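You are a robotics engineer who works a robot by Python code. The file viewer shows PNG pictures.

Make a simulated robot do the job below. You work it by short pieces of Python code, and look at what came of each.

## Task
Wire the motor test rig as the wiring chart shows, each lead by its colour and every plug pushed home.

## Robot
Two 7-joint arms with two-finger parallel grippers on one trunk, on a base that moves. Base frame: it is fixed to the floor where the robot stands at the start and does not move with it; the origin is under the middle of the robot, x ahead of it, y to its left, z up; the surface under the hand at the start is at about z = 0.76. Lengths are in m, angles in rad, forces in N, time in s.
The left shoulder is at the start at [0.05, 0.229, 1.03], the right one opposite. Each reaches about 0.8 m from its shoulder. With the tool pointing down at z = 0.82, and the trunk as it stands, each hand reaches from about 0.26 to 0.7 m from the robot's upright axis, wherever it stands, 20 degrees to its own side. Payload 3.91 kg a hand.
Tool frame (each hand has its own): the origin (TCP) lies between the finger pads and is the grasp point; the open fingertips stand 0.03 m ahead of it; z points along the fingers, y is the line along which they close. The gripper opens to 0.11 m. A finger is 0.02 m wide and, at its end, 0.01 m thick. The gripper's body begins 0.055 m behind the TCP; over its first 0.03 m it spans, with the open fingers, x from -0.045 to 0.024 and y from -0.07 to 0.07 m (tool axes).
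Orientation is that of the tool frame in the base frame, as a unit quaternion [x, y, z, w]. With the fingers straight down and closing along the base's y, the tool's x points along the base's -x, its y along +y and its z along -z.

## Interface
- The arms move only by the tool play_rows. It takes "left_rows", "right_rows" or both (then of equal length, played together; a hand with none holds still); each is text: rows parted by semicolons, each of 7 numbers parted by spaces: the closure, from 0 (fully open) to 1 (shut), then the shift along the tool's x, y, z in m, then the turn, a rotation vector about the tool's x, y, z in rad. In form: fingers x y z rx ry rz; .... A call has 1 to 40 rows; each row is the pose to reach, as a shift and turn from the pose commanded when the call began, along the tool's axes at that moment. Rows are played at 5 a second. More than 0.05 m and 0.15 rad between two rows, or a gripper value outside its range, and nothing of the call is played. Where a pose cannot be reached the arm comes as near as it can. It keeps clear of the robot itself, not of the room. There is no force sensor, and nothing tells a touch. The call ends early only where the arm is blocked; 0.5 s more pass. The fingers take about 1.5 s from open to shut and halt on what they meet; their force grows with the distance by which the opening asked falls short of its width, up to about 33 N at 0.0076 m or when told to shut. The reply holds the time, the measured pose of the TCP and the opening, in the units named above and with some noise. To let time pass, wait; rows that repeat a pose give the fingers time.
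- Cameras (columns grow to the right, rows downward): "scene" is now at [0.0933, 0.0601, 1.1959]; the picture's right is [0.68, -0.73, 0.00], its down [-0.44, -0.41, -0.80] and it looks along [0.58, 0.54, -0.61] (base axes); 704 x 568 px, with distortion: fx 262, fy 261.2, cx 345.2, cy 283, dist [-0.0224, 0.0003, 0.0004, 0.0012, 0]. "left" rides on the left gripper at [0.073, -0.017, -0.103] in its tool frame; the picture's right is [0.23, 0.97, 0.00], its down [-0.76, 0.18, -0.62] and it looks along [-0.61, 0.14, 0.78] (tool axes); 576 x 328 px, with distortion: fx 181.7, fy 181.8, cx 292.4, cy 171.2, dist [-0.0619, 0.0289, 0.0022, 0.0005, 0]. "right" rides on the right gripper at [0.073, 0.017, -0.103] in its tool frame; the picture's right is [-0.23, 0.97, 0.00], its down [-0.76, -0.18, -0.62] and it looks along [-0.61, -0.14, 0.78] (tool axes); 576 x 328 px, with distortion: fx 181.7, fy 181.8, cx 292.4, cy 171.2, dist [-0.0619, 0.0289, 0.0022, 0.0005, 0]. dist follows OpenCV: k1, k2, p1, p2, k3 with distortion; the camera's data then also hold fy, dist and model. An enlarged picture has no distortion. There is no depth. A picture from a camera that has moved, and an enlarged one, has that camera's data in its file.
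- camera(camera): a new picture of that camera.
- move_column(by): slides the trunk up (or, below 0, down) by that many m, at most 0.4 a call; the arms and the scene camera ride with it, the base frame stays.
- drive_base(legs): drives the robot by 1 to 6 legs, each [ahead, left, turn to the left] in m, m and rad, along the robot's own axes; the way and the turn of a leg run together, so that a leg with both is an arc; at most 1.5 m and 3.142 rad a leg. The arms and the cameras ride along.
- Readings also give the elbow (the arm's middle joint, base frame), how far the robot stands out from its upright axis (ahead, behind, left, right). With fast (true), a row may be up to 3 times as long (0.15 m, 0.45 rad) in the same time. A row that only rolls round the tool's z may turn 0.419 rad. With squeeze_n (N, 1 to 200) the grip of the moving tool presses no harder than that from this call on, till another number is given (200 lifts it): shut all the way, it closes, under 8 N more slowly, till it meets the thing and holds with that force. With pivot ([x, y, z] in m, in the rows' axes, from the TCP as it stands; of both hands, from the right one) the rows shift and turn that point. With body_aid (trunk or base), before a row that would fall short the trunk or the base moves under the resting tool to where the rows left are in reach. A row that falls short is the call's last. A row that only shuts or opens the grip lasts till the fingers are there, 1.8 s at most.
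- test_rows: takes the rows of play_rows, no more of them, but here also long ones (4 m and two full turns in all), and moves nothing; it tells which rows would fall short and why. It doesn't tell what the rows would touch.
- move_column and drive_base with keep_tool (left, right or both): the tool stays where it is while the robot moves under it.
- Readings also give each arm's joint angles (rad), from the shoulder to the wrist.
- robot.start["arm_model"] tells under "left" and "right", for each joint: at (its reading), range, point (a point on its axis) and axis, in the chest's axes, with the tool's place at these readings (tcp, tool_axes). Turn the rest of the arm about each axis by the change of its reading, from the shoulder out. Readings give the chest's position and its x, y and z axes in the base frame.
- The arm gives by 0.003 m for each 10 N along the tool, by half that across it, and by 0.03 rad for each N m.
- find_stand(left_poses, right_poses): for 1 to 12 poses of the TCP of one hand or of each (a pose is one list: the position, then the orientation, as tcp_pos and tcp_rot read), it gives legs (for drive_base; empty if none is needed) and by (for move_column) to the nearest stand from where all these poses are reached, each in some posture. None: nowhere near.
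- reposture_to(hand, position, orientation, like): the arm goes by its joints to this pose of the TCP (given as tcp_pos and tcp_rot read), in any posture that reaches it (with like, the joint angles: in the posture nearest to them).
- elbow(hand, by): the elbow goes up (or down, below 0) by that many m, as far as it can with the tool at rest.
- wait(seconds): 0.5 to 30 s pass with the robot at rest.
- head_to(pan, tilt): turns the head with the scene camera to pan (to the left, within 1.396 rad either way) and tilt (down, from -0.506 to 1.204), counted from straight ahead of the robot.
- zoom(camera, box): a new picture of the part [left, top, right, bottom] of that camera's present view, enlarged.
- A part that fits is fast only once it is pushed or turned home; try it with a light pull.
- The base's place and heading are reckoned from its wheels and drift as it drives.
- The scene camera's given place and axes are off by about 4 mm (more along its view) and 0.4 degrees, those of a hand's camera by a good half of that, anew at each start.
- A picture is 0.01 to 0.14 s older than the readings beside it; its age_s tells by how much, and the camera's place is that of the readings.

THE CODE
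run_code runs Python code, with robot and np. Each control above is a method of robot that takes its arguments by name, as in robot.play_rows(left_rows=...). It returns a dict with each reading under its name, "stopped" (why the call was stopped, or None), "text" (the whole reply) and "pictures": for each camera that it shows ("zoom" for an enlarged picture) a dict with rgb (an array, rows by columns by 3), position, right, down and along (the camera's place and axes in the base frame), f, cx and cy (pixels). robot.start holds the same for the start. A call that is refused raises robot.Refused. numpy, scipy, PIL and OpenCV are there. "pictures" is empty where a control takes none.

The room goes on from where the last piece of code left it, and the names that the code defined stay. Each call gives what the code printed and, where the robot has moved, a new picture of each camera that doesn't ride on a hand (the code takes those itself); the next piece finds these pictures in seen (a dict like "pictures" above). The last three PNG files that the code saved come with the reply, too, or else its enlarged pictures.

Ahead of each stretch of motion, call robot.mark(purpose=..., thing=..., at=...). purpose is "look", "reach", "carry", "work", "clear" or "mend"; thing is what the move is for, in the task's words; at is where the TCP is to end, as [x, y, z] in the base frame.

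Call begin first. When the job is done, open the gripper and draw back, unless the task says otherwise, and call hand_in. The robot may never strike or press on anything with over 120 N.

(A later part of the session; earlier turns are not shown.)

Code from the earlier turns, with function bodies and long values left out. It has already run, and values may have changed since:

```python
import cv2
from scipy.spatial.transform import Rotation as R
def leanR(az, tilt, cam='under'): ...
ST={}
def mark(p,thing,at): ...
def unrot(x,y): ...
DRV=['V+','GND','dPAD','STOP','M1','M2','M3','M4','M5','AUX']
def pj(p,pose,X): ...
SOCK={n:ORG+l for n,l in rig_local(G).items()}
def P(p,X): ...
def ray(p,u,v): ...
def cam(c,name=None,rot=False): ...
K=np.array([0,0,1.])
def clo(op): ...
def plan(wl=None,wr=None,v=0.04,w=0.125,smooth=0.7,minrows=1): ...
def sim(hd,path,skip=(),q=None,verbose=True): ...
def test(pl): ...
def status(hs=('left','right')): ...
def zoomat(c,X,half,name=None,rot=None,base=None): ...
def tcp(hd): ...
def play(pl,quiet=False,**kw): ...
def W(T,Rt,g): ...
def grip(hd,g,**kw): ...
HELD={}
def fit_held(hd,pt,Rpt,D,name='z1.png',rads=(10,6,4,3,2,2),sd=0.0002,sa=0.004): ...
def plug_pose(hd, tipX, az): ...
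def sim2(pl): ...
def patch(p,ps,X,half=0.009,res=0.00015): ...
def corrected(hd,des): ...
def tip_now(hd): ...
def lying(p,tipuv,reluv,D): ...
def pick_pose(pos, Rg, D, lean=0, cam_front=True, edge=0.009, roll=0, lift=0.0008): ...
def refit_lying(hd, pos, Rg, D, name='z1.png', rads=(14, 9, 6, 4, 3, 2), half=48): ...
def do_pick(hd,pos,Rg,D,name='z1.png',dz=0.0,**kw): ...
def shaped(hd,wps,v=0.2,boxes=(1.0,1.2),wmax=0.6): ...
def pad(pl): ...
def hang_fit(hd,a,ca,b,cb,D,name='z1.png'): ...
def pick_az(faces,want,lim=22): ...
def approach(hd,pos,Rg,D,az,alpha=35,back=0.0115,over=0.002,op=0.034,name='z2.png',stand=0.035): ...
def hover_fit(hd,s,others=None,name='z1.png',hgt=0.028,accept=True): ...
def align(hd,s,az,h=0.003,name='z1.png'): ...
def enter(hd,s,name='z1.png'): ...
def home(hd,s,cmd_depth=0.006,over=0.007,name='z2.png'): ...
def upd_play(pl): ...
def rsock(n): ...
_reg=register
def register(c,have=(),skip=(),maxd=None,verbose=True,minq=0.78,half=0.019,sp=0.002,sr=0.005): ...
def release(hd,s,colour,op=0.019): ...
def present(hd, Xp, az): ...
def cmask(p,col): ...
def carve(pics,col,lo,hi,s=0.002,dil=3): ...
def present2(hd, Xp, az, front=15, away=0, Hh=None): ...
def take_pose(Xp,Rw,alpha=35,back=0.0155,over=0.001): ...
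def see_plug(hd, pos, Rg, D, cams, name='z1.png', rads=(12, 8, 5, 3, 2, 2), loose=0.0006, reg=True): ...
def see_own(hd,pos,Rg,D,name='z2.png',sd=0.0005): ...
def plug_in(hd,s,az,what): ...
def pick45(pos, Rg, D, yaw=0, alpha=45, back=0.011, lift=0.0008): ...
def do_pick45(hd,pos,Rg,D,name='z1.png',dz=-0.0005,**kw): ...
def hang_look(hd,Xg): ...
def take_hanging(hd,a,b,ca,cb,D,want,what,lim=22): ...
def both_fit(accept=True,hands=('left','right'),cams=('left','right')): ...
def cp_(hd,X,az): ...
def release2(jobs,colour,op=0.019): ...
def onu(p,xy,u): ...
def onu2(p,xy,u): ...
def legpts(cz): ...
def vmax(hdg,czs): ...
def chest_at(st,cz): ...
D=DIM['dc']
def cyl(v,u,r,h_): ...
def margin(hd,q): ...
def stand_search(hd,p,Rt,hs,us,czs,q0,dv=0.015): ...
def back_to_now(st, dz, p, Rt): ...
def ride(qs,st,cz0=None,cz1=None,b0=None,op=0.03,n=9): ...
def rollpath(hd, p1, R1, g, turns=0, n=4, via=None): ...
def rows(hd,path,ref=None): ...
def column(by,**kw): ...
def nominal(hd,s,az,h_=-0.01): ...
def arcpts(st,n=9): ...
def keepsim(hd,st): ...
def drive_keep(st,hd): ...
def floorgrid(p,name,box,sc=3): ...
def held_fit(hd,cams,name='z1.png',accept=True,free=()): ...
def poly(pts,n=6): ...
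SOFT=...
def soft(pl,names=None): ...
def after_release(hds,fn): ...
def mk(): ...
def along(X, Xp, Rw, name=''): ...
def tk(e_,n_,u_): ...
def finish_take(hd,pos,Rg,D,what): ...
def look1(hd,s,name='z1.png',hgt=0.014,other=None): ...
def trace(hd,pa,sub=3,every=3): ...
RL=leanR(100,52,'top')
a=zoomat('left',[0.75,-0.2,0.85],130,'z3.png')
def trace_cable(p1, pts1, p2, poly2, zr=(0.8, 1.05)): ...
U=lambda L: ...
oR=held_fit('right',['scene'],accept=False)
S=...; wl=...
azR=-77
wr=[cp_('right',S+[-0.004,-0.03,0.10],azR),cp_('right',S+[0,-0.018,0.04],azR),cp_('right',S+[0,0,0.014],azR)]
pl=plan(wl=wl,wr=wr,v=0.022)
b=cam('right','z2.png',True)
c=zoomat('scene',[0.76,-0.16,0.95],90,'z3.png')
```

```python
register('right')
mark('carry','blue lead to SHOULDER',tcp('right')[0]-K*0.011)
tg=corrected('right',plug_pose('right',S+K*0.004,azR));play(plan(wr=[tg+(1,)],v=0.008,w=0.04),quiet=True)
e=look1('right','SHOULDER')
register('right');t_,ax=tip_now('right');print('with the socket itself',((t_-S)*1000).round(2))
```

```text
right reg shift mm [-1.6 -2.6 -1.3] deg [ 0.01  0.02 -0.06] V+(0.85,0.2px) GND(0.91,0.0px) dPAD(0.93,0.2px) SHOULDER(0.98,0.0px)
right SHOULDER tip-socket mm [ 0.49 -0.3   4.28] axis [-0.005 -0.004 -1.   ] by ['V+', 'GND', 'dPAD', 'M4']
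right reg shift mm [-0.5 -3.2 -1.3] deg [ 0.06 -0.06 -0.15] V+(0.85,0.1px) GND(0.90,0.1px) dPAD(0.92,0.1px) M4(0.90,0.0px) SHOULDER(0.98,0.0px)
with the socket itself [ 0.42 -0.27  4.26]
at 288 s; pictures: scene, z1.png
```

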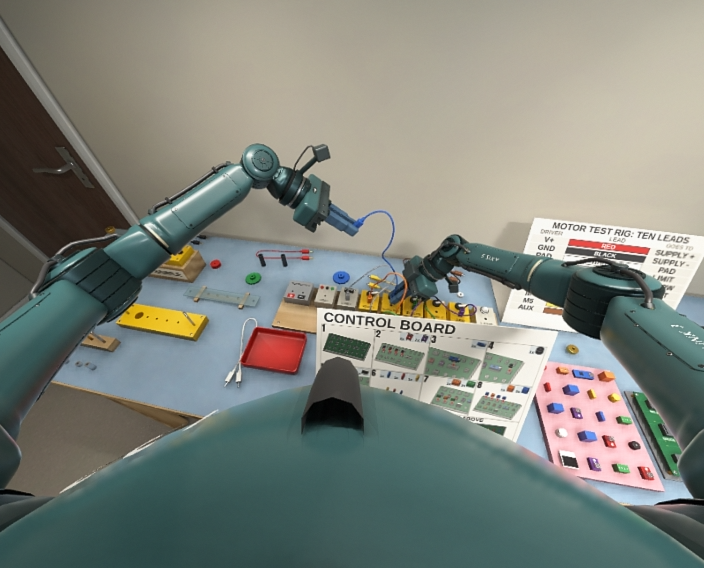

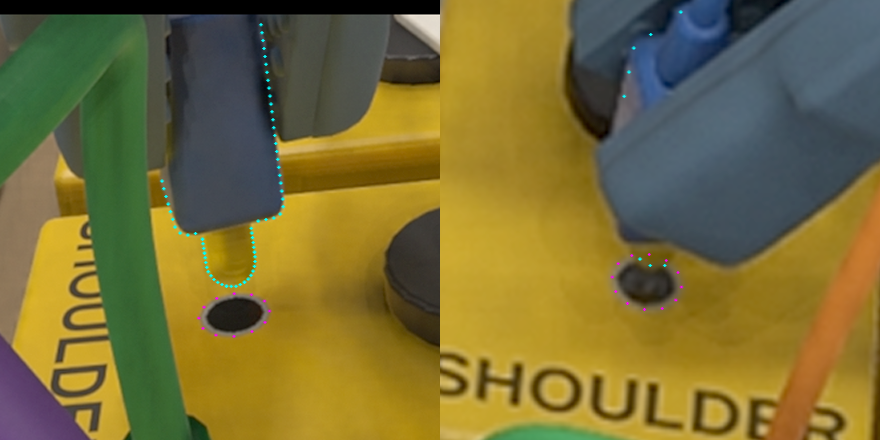

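```python
def enter_home(hd,s,what):
    mark('work',what+' plug into '+s,tcp(hd)[0]-K*(0.004+HELD[hd]['D']['Lp']))
    e=enter(hd,s,'z2.png')
    if not(e[2]<-0.002 and np.linalg.norm(e[:2])<0.0012): print('not entered');return False
    return home(hd,s,name='z3.png')
print(enter_home('right','SHOULDER','blue lead'));status(['right'])
```

```text
right SHOULDER tip-socket mm [ 0.32 -0.61 -3.57] axis [-0.005 -0.004 -1.   ] by ['V+', 'GND', 'dPAD', 'M4']
right give mm [ 1.3 -0.5  6.8]
right SHOULDER tip-socket mm [ -0.5    0.07 -10.06] axis [-0.01   0.003 -1.   ] by ['M4']
right give mm [ 1.1 -0.2 -1.7]
right SHOULDER tip-socket mm [-0.11 -0.25 -9.8 ] axis [-0.006 -0.006 -1.   ] by ['M4']
pressed depth 10.06, after the pull 9.80, pin 9.9
-0.00010469826319812504
right tips [ 0.7852 -0.1545  0.8176] open 0.0109 q [ 1.1   0.41 -1.65  0.75 -0.95  0.99  1.51] elbow [ 0.583 -0.403  1.137] [(-0.001, 'knobs', 'finger'), (0.01, 'devices', 'finger')]
t 290.9 chest [ 0.2184 -0.1282  1.2692]
at 291 s; pictures: scene, z2.png, z3.png
```

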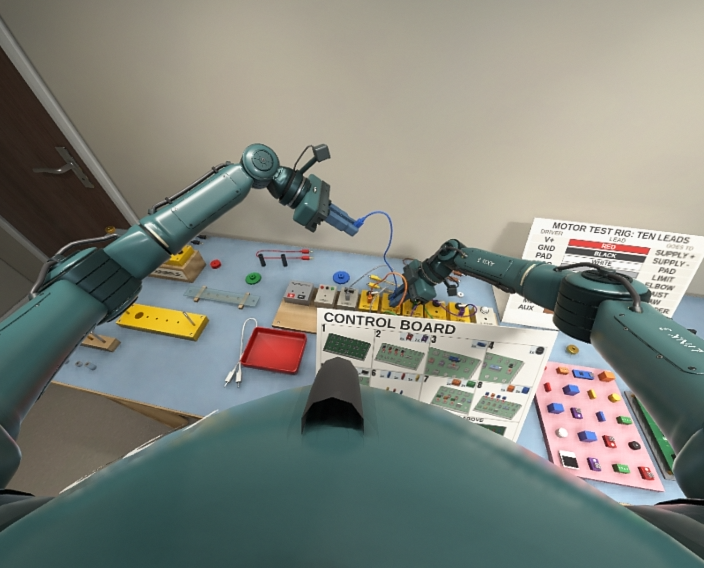

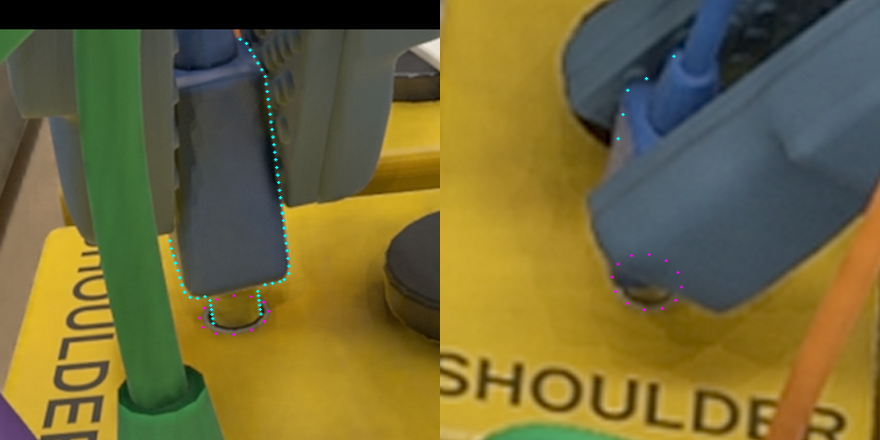

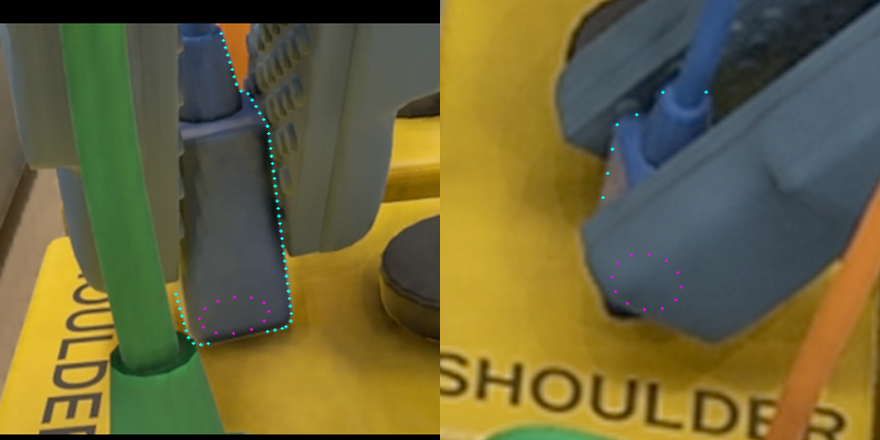

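```python
Xp=np.array([0.755,-0.222,1.05])
(pF,RF),Rw=present2('left',Xp,100,front=-18,away=0);TI,RI,eI=take_pose(Xp,Rw)
(pM,RM),_=present2('left',np.array([0.75,-0.15,1.06]),100,front=-16,away=-15)
def mk():
    p0,R0=tcp('right');pl0,Rl0=tcp('left')
    return plan(wl=[(pl0+[-0.003,-0.005,0.0],Rl0,1),((pl0+pM)/2+[-0.005,0,0.0],R.from_matrix([Rl0,RM]).mean().as_matrix(),1),(pM,RM,1),(pF,RF,1)],
        wr=[(p0-0.025*R0[:,2]+K*0.015,R0,clo(0.02)),W([0.785,-0.215,0.94],leanR(-77,35),clo(0.024)),W([0.775,-0.28,1.02],leanR(-70,38),clo(0.026)),W(TI+0.065*eI+K*0.005,RI,clo(0.026))],v=0.033,w=0.1)
pl=after_release(['right'],mk);sim2(pl);test(pl);soft(pl)
```

```text
left 13 rows; ikerr 0.0000 q end [ 0.77 -0.01 -0.84  1.03  2.08 -0.88  1.93] elbow [0.451 0.129 1.056] [((0.023, 12), ('chart', 'fore')), ((0.055, 12), ('chart', 'elb')), ((0.059, 12), ('chart', 'body')), ((0.078, 12), ('chart', 'wrist'))]
right 13 rows; ikerr 0.0000 q end [ 1.57  0.81 -1.67  1.09 -0.86  1.59  1.92] elbow [ 0.57  -0.512  1.266] [((0.005, 0), ('knobs', 'finger')), ((0.019, 0), ('devices', 'finger')), ((0.029, 0), ('chart', 'elb')), ((0.037, 0), ('driver', 'finger'))]
hands apart (0.052, 12, 'left', 'finger') grip distance [0.27 0.25 0.23 0.21 0.18 0.17 0.15 0.15 0.13 0.11 0.1  0.08 0.08] max 0.272
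test: every row is in reach
left arch (0.015, 12, 'body') end (0.015, 12, 'body')
left grey (0.089, 12, 'body') end (0.089, 12, 'body')
right arch (0.011, 0, 'body') end (0.157, 12, 'finger')
right grey (0.019, 0, 'body') end (0.207, 12, 'finger')
at 291 s; pictures: scene
```

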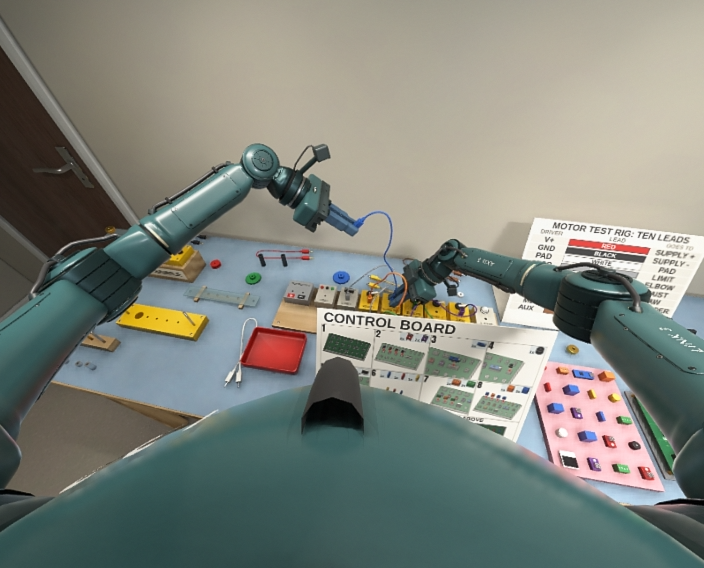

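```python
Xp=np.array([0.755,-0.215,1.058])
(pF,RF),Rw=present2('left',Xp,98,front=-18,away=-4);TI,RI,eI=take_pose(Xp,Rw)
(pM,RM),_=present2('left',np.array([0.75,-0.145,1.065]),99,front=-16,away=-17)
pl=after_release(['right'],mk);sim2(pl);soft(pl,['arch'])
mark('clear','blue lead plug in SHOULDER',[0.79,-0.23,0.965]);release('right','SHOULDER','blue');HELD.pop('right')
mark('reach','blue lead, plug in the left hand',pl['right'][-1][0]);play(pl);status()
c=zoomat('scene',Xp-K*0.03,80,'z1.png');zr_=zoomat('right',Xp+np.array([0.01,-0.01,-0.01]),110,'z2.png');zl_=zoomat('left',Xp+np.array([0.01,-0.02,0.0]),110,'z3.png')
```

```text
left 14 rows; ikerr 0.0000 q end [ 0.84  0.02 -0.87  1.03  2.07 -0.93  2.  ] elbow [0.464 0.139 1.071] [((0.043, 13), ('chart', 'fore')), ((0.063, 13), ('chart', 'elb')), ((0.069, 13), ('chart', 'body')), ((0.096, 13), ('chart', 'wrist'))]
right 14 rows; ikerr 0.0000 q end [ 1.55  0.85 -1.64  1.14 -0.81  1.54  1.96] elbow [ 0.563 -0.523  1.263] [((0.005, 0), ('knobs', 'finger')), ((0.019, 0), ('devices', 'finger')), ((0.029, 0), ('chart', 'elb')), ((0.037, 0), ('driver', 'finger'))]
hands apart (0.052, 13, 'left', 'finger') grip distance [0.27 0.26 0.23 0.21 0.19 0.17 0.16 0.16 0.15 0.13 0.11 0.1  0.08 0.08] max 0.272
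left arch (0.032, 13, 'body') end (0.032, 13, 'body')
right arch (0.011, 0, 'body') end (0.155, 13, 'finger')
left end err mm [0.7 0.5 0.2] cam [ 1.4 -0.3  0.2] deg [-0.21  0.15  0.11]
right end err mm [ 1.7  0.3 -1.7] cam [ 2.8 -0.1 -1.2] deg [-0.02  0.1   0.27]
left tips [ 0.7551 -0.2203  1.0565] open 0.0108 q [ 0.83  0.01 -0.87  1.02  2.07 -0.94  2.  ] elbow [0.464 0.137 1.074] [(0.042, 'chart', 'fore'), (0.062, 'chart', 'elb')]
right tips [ 0.7675 -0.2788  1.0737] open 0.0261 q [ 1.55  0.84 -1.66  1.12 -0.8   1.53  1.94] elbow [ 0.566 -0.517  1.266] [(0.138, 'wall', 'wrist'), (0.145, 'wall', 'body')]
t 294.9 chest [ 0.2172 -0.1284  1.2709]
at 295 s; pictures: scene, z1.png, z2.png, z3.png
```

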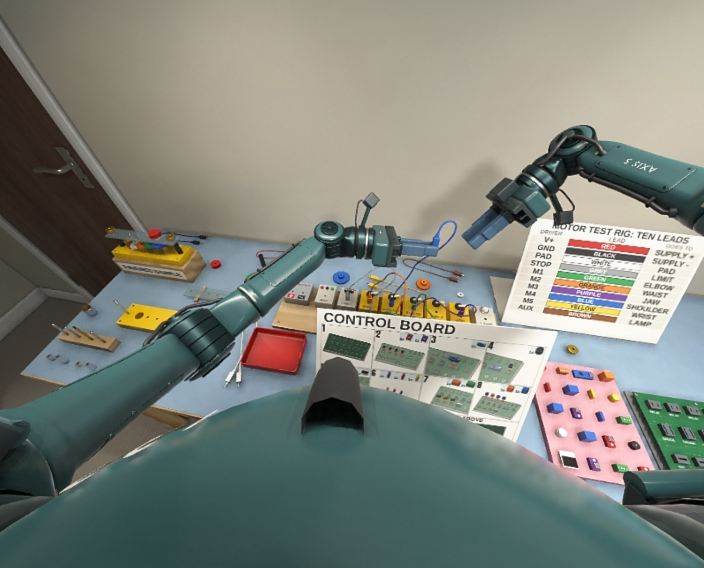

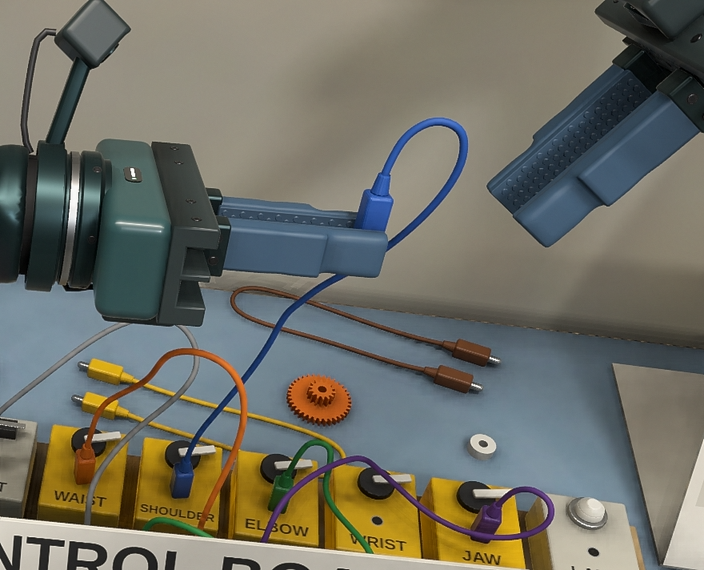

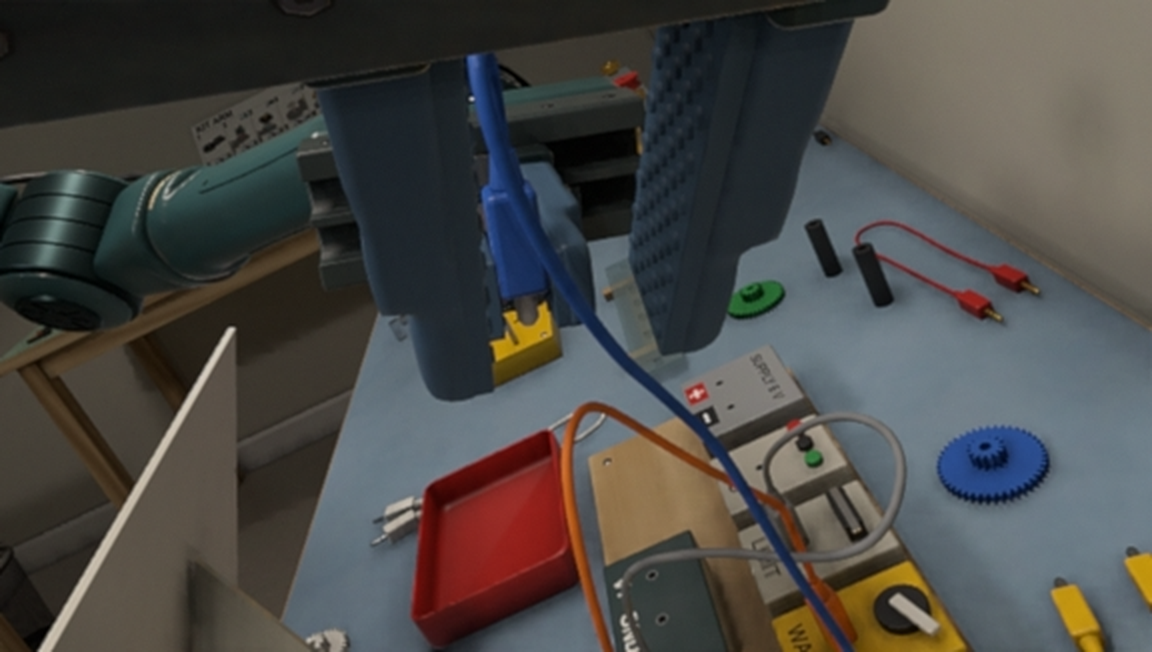

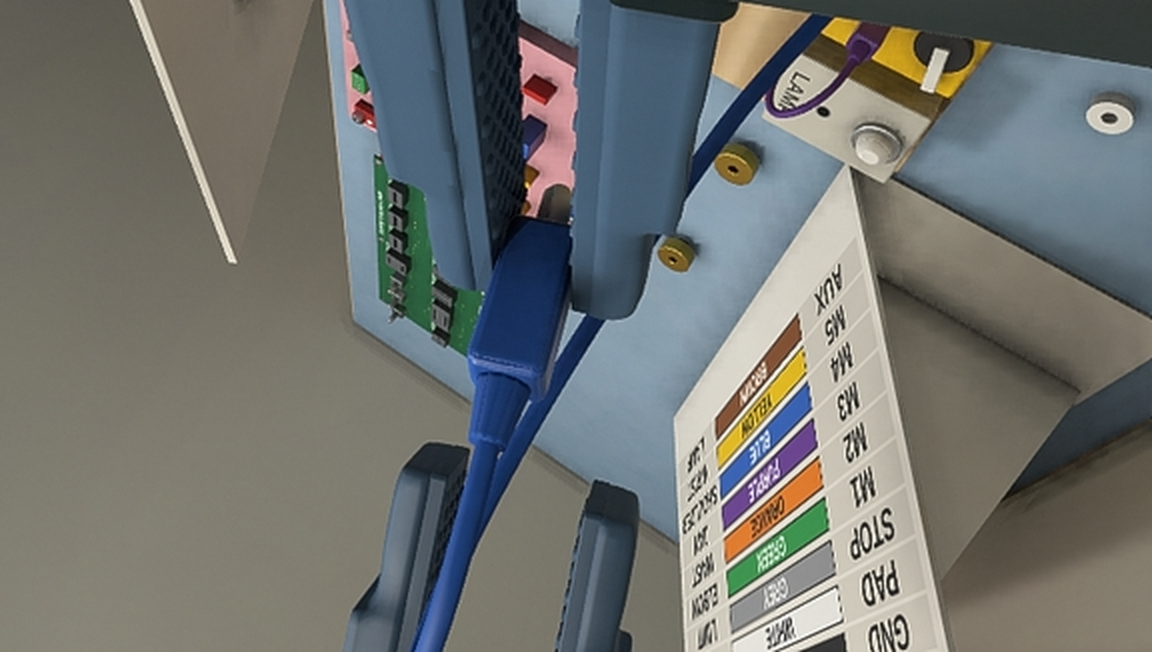

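```python
X=carve([c,zr_,zl_],'blue',[0.73,-0.28,0.99],[0.82,-0.19,1.15],s=0.0015,dil=3);along(X,Xp,Rw,'3')
pos,Rg=see_plug('right',Xp,Rw,D,['scene'],name='z3.png');print((pos-Xp)*1000)
```

```text
3 up 50 taker 2.0 34.0 front -2.0 5.0
3 up 35 taker -2.0 35.0 front -4.0 5.0
3 up 20 taker -5.0 32.0 front -8.0 6.0
3 up 5 taker -8.0 27.0 front -11.0 6.0
3 up -40 taker -6.0 3.0 front -36.0 -31.0
3 up -55 taker -6.0 -6.0 front -41.0 -41.0
right no sockets
right not registered
seen - expected mm [ 1.3 -0.7 -0.9] turn [-0.1 -0.4 -1.4] support [0.71, 0.86]
[-1.3265 -0.5076  0.3617]
at 295 s; pictures: z3.png
```

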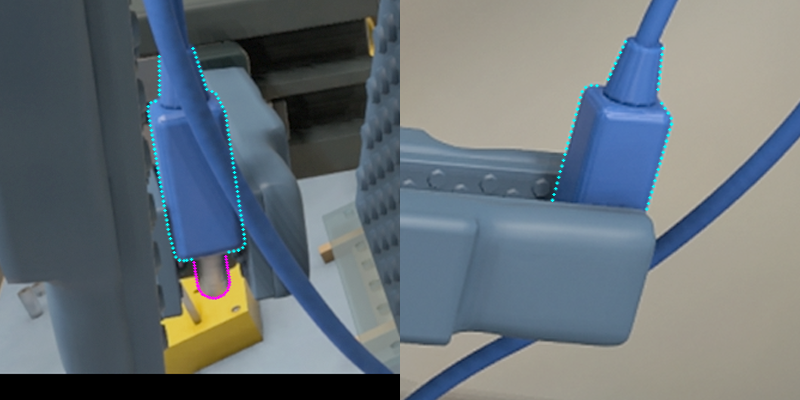

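```python
def sweep_in(hd,pos,Rg,side,e_sw=0.021,what=''):
    TI,RI,eI=take_pose(pos,Rg);up=-Rg[:,2];nI=np.cross(up,eI);nI=(nI if nI[0]<0 else -nI)*side
    tk=lambda e_,n_,u_:W(TI+e_*eI+n_*nI+u_*up,RI,clo(0.026))
    w_=[tk(0.058,0.033,0.004),tk(0.042,0.044,0.003),tk(e_sw+0.002,0.04,0.002),tk(e_sw,0.005,0.002),tk(0.012,0,0.004)]
    pl=plan(**{'w'+hd[0]:w_},v=0.016,smooth=0.4);sim2(pl);test(pl);mark('reach',what,w_[-1][0]);play(pl)
sweep_in('right',pos,Rg,1,0.0205,'blue lead, plug in the left hand')
c=zoomat('scene',Xp,60,'z1.png');zr_=zoomat('right',Xp+np.array([0.005,-0.005,0.0]),100,'z2.png')
```

```text
right 10 rows; ikerr 0.0000 q end [ 1.56  0.8  -1.66  1.23 -0.81  1.42  2.07] elbow [ 0.57  -0.51   1.267] [((0.114, 4), ('chart', 'finger')), ((0.144, 0), ('wall', 'wrist')), ((0.148, 4), ('chart', 'cam')), ((0.15, 0), ('wall', 'body'))]
hands apart (0.01, 9, 'right', 'finger') grip distance [0.08 0.08 0.08 0.08 0.07 0.06 0.05 0.04 0.04 0.04] max 0.080
test: every row is in reach
right end err mm [ 1.4 -0.3 -1.7] cam [ 2.1  0.9 -1.2] deg [0.12 0.15 0.45]
at 297 s; pictures: scene, z1.png, z2.png
```

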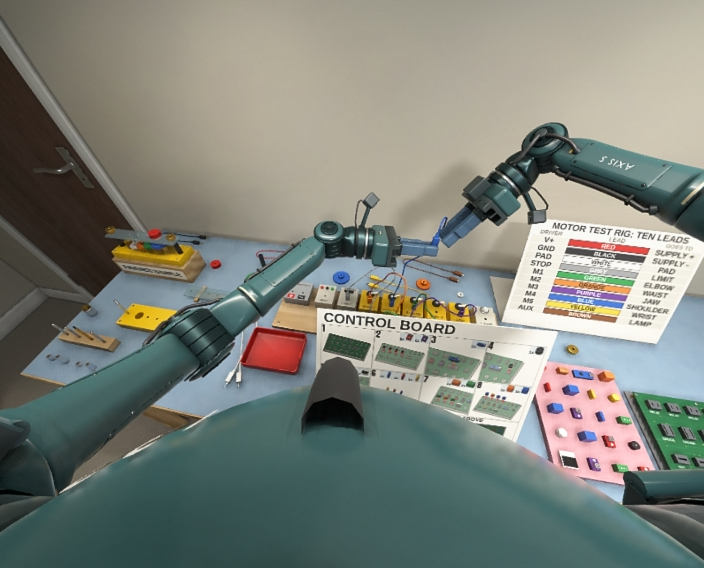

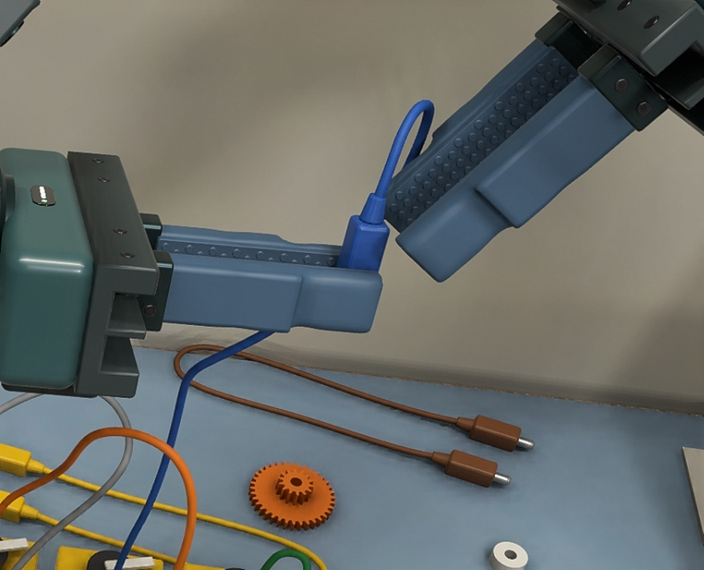

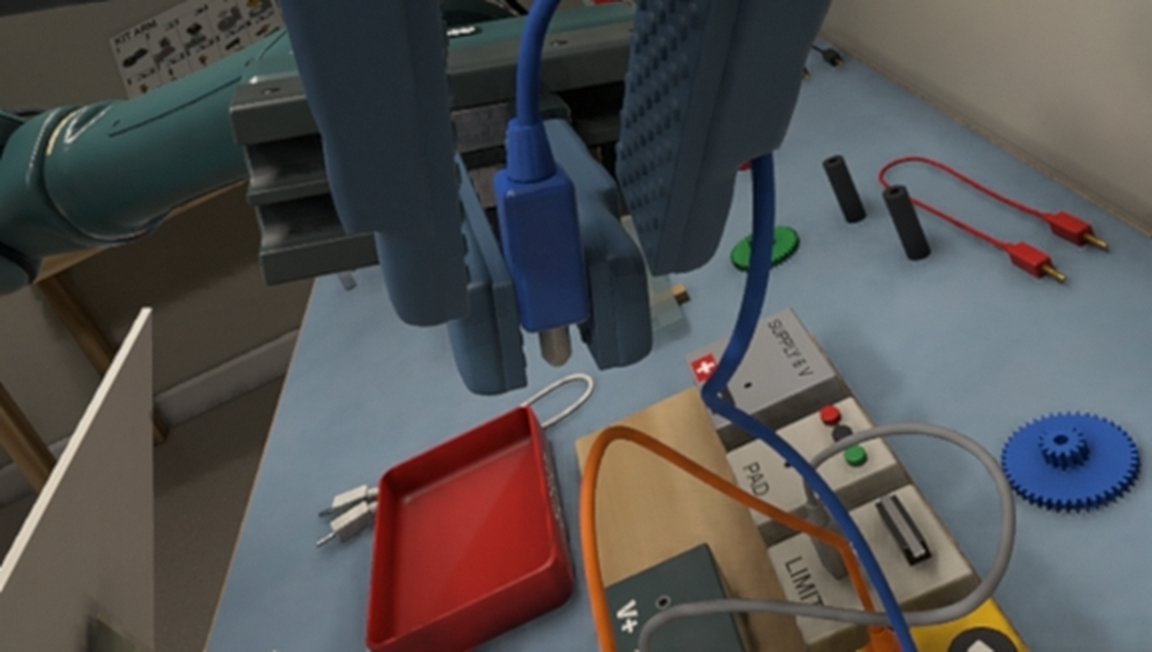

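```python
pos,Rg,pt,Rpt=finish_take('right',pos,Rg,D,'blue lead, plug in the left hand')
if 0.0103<ST['right_opening']<0.0118:
    mark('clear','blue lead, left hand lets go',tcp('left')[0]);grip('left',clo(0.026));HELD.pop('left')
    fit_held('right',pt,Rpt,D,'z3.png')
```

```text
expected [ 2.2 -0.  52.3] seen [ 1.4 -0.6 53. ] support 0.75
right end err mm [ 3.  -0.4 -0.9] cam [ 2.2  0.6 -1.3] deg [0.11 0.1  0.1 ]
expected [ 9.7  0.  42.1] seen [ 8.9  0.5 42.7] support 0.77
right end err mm [ 2.9 -0.5 -0.9] cam [ 2.1  0.5 -1.3] deg [0.13 0.04 0.25]
gripped 0.0109 0.0108
right held: front [ 8.8   0.32 42.84] alpha 35.2 side 0.4 support 0.72 open 0.0109
at 302 s; pictures: scene, z1.png, z2.png, z3.png
```

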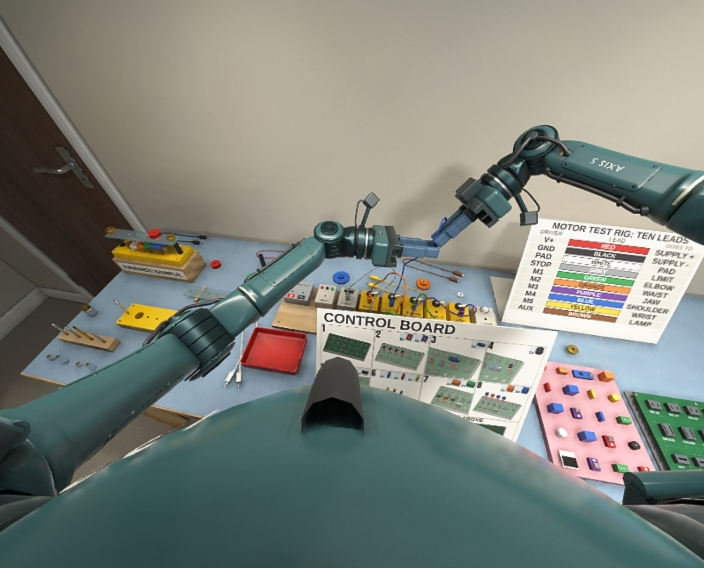

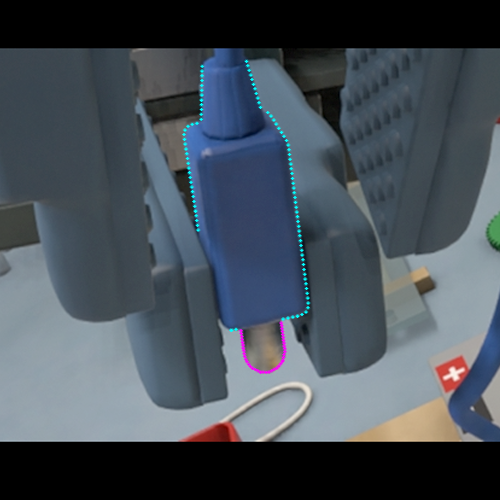

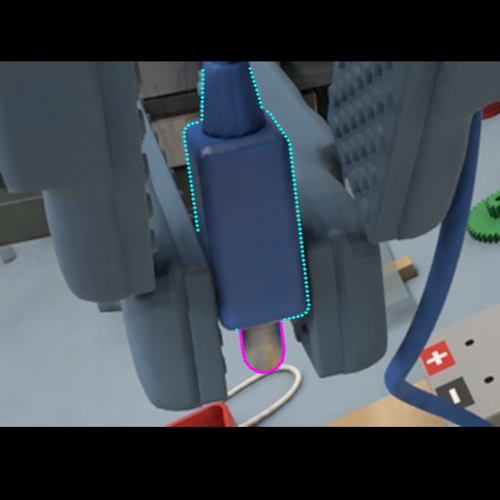

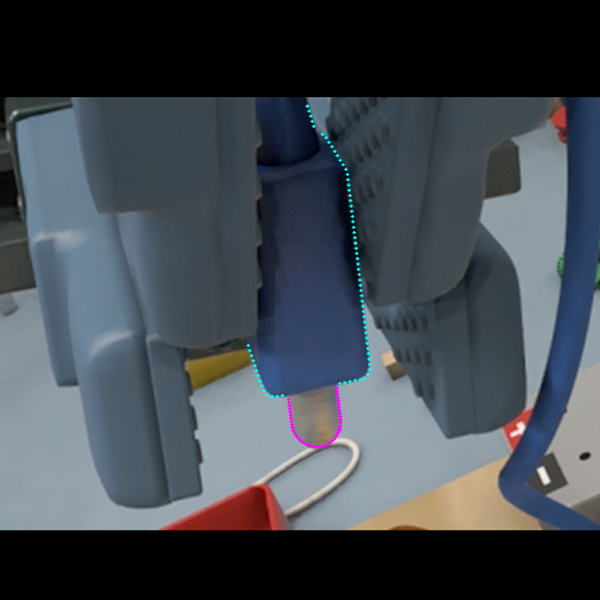

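```python
pl0,Rl0=tcp('left');pr0,Rr0=tcp('right')
azR=-70;S=SOCK['M4']
pR,RR=plug_pose('right',S+[0.0,-0.004,0.115],azR)
wl=[(pl0-0.04*Rl0[:,2]+K*0.005,Rl0,clo(0.026)),W([0.745,-0.10,1.08],leanR(98,65,'top'),clo(0.026)),W([0.75,-0.02,1.08],leanR(98,42,'top'),clo(0.026))]
wr=[(pr0+[0,-0.004,0],Rr0,1),(pr0*0.5+pR*0.5+[0,-0.015,0.015],R.from_matrix([Rr0,RR]).mean().as_matrix(),1),(pR,RR,1)]
pl=plan(wl=wl,wr=wr,v=0.035);sim2(pl);test(pl);soft(pl,['arch'])
mark('carry','blue lead to M4',pR);play(pl);status()
oR=held_fit('right',['scene','left'],accept=False)
b=zoomat('right',S+K*0.04,130,'z2.png');a=zoomat('left',S+K*0.06,80,'z3.png');c=zoomat('scene',[0.75,-0.21,0.92],70)
```

```text
left 11 rows; ikerr 0.0000 q end [ 1.23  0.45 -1.09  1.33  1.73 -1.31  2.28] elbow [0.473 0.271 1.183] [((0.049, 0), ('chart', 'fore')), ((0.069, 0), ('chart', 'body')), ((0.07, 0), ('chart', 'elb')), ((0.096, 0), ('chart', 'wrist'))]
right 11 rows; ikerr 0.0000 q end [ 1.33  0.93 -1.71  1.51 -1.06  1.04  1.74] elbow [ 0.54  -0.545  1.221] [((0.046, 10), ('chart', 'body')), ((0.09, 10), ('chart', 'wrist')), ((0.094, 10), ('chart', 'finger')), ((0.101, 10), ('chart', 'cam'))]
hands apart (0.005, 0, 'right', 'finger') grip distance [0.03 0.05 0.07 0.1  0.12 0.15 0.18 0.21 0.24 0.26 0.27] max 0.271
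test: every row is in reach
left arch (0.037, 0, 'body') end (0.147, 10, 'finger')
right arch (0.048, 10, 'finger') end (0.048, 10, 'finger')
left end err mm [ 0.9  1.6 -0.5] cam [-0.   1.   0.7] deg [0.05 0.05 0.17]
right end err mm [ 0.4  0.6 -1.2] cam [ 0.6  0.7 -0.1] deg [ 0.06 -0.06  0.53]
left tips [ 0.75 -0.02  1.08] open 0.0259 q [ 1.24  0.46 -1.11  1.33  1.75 -1.29  2.28] elbow [0.471 0.274 1.188] [(0.139, 'chart', 'body'), (0.144, 'chart', 'finger')]
right tips [ 0.7113 -0.2381  0.9408] open 0.0108 q [ 1.35  0.93 -1.73  1.51 -1.04  1.03  1.72] elbow [ 0.543 -0.545  1.225] [(0.046, 'chart', 'body'), (0.09, 'chart', 'wrist')]
t 305.0 chest [ 0.2171 -0.1284  1.2709]
right reg shift mm [ 0.3 -1.5 -1.3] deg [-0.13 -0.04 -0.08] V+(0.86,0.2px) GND(0.90,0.2px)
scene reg shift mm [ 0.5 -0.5 -0.7] deg [ 0.02 -0.    0.03] S+(0.94,0.1px) S-(0.94,0.0px) PAD(0.98,0.1px) WRIST(0.99,0.0px) LAMP(0.99,0.1px)
left no sockets
right in tool [ 9.29  0.55 41.66] was [ 8.8   0.32 42.84] alpha 34.8 axis [-0.     0.004 -1.   ] support [0.68, 0.49]
at 305 s; pictures: scene, z1.png, z2.png, z3.png
```

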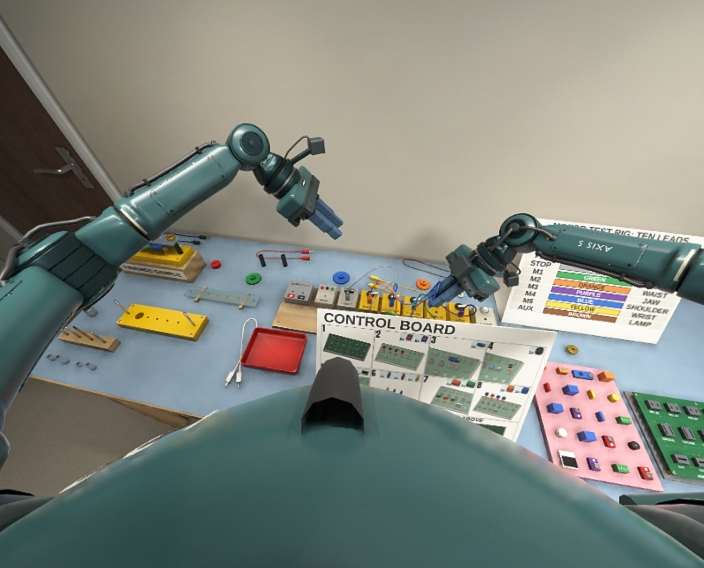

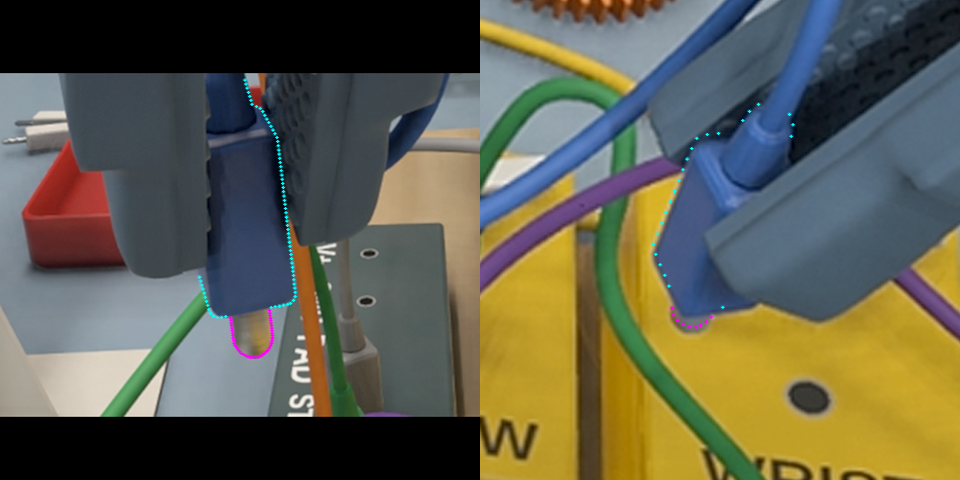

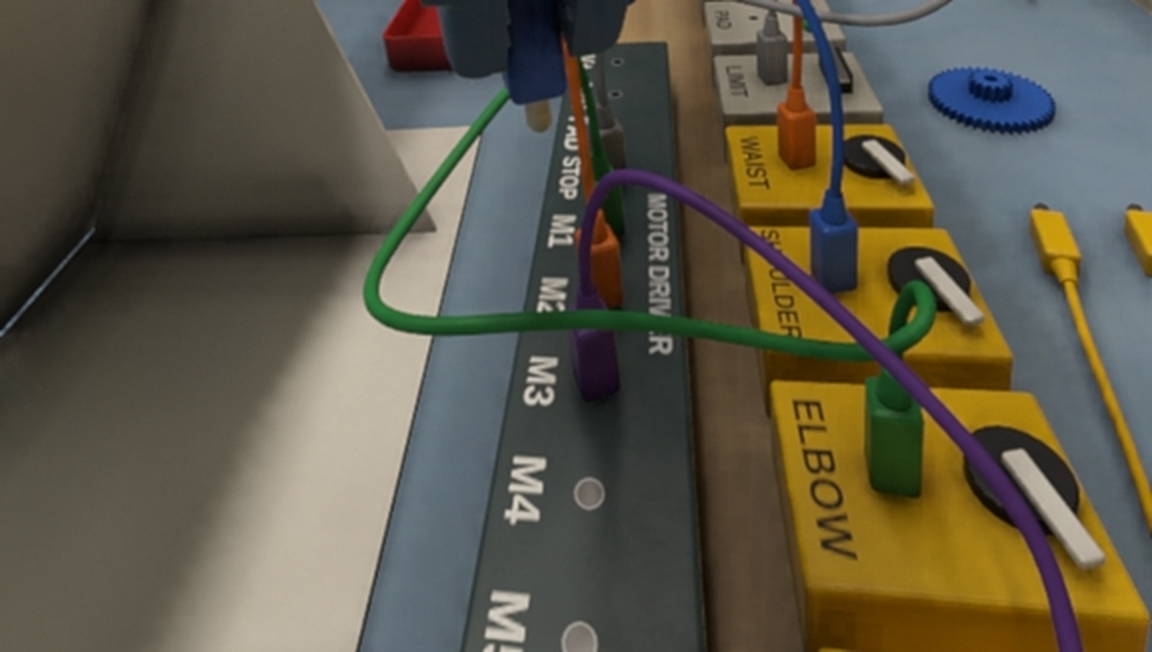

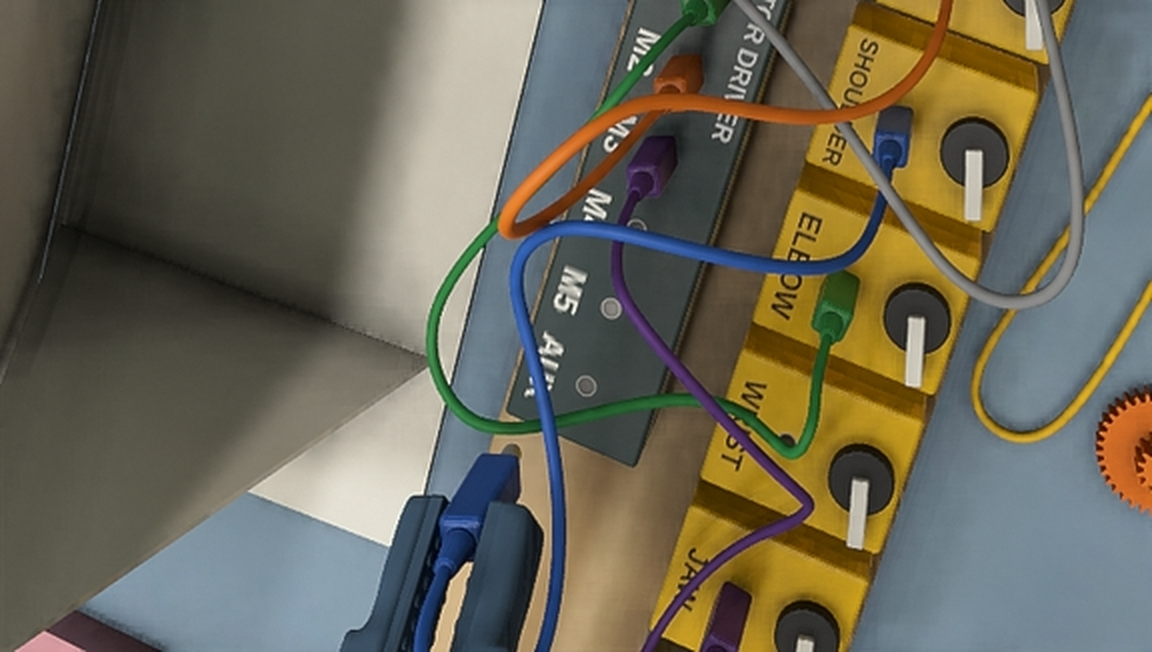

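```python
print('green');print(trace_cable(b,U([(480,120),(420,205),(372,295),(440,326),(560,320),(680,328),(800,348),(880,352),(925,310)]),a,U([(560,150),(500,218),(450,275),(432,340),(455,405),(510,428),(600,410),(680,399),(740,412),(790,452),(815,420),(825,350)])).round(3))
print('purple');print(trace_cable(b,U([(586,250),(620,176),(700,205),(790,275),(900,375),(1000,485),(1060,600)]),a,U([(640,195),(620,230),(617,275),(650,330),(700,390),(760,455),(805,510),(740,545),(680,600),(650,650)])).round(3))
```

```text
green
[[ 0.684 -0.188  0.887  0.724]
 [ 0.674 -0.217  0.88   0.674]
 [ 0.671 -0.246  0.88   0.679]
 [ 0.673 -0.218  0.842  0.701]
 [ 0.714 -0.253  0.882  1.198]
 [ 0.737 -0.244  0.872  1.009]
 [ 0.762 -0.24   0.864  0.915]
 [ 0.778 -0.241  0.864  0.36 ]
 [ 0.79  -0.23   0.864  0.749]]
purple
[[ 0.713 -0.203  0.855  0.732]
 [ 0.724 -0.206  0.881  1.295]
 [ 0.744 -0.219  0.882  0.711]
 [ 0.762 -0.233  0.875  1.829]
 [ 0.779 -0.248  0.867  0.085]
 [ 0.79  -0.268  0.865  0.686]
 [ 0.798 -0.273  0.846  0.555]]
at 305 s; pictures: none, as the robot has not moved
```

```python
def find_socket(p,ps,n,half=0.010):
    res=0.00015;im,s=patch(p,ps,SOCK[n],half,res);r=rsock(n);k=int((r+0.0016)/res);t=np.arange(-k,k+1)*res;rr=np.hypot(*np.meshgrid(t,t))
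    best=(None,0)
    for inn,ring,bg in([(0,1,0.45),(0.4,1,0.4),(0.72,1,0.35)] if n in DRV else [(0,0.85,1.0),(0.55,0.95,1.0)]):
        tp=cv2.GaussianBlur(np.where(rr<r,inn,np.where(rr<r+0.0007,ring,bg)).astype(np.float32),(0,0),1.8)
        m=cv2.matchTemplate(im,tp,cv2.TM_CCOEFF_NORMED);i,j=np.unravel_index(m.argmax(),m.shape)
        if not(0<i<m.shape[0]-1 and 0<j<m.shape[1]-1): continue
        q=float(m[i,j])-(0.05 if inn>0.5 else 0)
        if q>best[1]:
            di=0.5*(m[i-1,j]-m[i+1,j])/(m[i-1,j]-2*m[i,j]+m[i+1,j]);dj=0.5*(m[i,j-1]-m[i,j+1])/(m[i,j-1]-2*m[i,j]+m[i,j+1])
            best=(pj(p,ps,SOCK[n]+np.array([s[k]+(i+di)*res,s[k]+(j+dj)*res,0])),q)
    return best
def register(c,have=(),skip=(),maxd=None,verbose=True,minq=0.78,half=0.014,sp=0.002,sr=0.005): return _reg(c,have,skip,maxd or (0.55 if c!='scene' else None),verbose,minq,half,sp,sr)
oR=held_fit('right',['scene','left'],accept=False)
```

```text
right reg shift mm [-0.2 -3.1 -1.6] deg [ 0.03 -0.16 -0.11] V+(0.86,0.0px) GND(0.90,0.1px) M4(0.87,0.0px) S-(0.90,0.3px) PAD(0.94,0.1px)
scene reg shift mm [ 0.5 -0.5 -0.7] deg [ 0.02 -0.    0.03] S+(0.94,0.1px) S-(0.94,0.0px) PAD(0.98,0.1px) WRIST(0.99,0.0px) LAMP(0.99,0.1px)
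left reg shift mm [-0.  -0.5 -1.1] deg [ 0.02 -0.01 -0.16] V+(0.92,0.1px) GND(0.93,0.1px) dPAD(0.93,0.2px) M5(0.92,0.0px) AUX(0.89,0.1px)
right in tool [ 8.64  0.38 43.04] was [ 8.8   0.32 42.84] alpha 36.0 axis [ 0.01  -0.012 -1.   ] support [0.67, 0.81, 0.64]
at 305 s; pictures: z1.png
```

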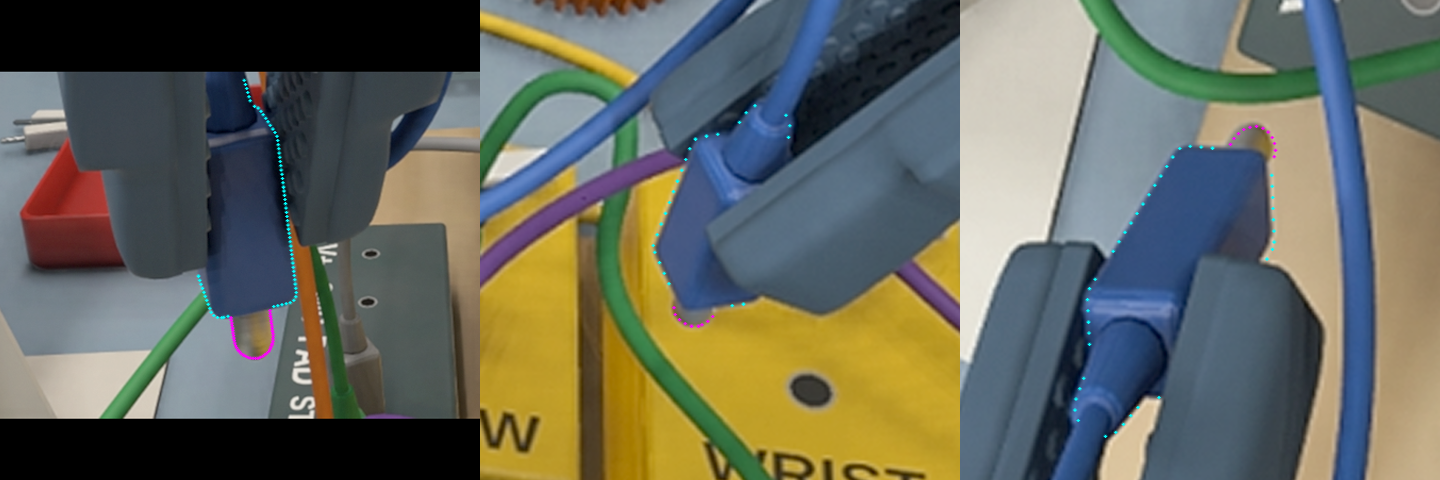

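```python
HELD['right'].update(pos=oR[1],R=oR[2]);OTHER='left'
wr=[cp_('right',S+[0,0.003,0.07],azR),cp_('right',S+[0,0,0.014],azR)]
pl=plan(wr=wr,v=0.02);sim('right',pl['right']+[cp_('right',S-K*0.01,azR)])
mark('carry','blue lead to M4',wr[-1][0]);play(pl)
e=look1('right','M4',hgt=0.02)
b=cam('right','z2.png',True);a=zoomat('left',S+K*0.06,80,'z3.png')
```

```text
right 9 rows; ikerr 0.0000 q end [ 1.1   0.76 -1.73  1.21 -0.99  0.91  1.48] elbow [ 0.55  -0.503  1.159] [((0.012, 8), ('driver', 'finger')), ((0.023, 8), ('chart', 'fore')), ((0.029, 8), ('chart', 'elb')), ((0.034, 8), ('devices', 'finger'))]
right end err mm [ 1.8 -0.6 -1. ] cam [1.9 1.  0.1] deg [ 0.03 -0.19  0.21]
right M4 tip-socket mm [ 0.6   0.18 13.16] axis [ 0.001 -0.004 -1.   ] by ['M5', 'AUX', 'WRIST']
at 307 s; pictures: scene, z1.png, z2.png, z3.png
```

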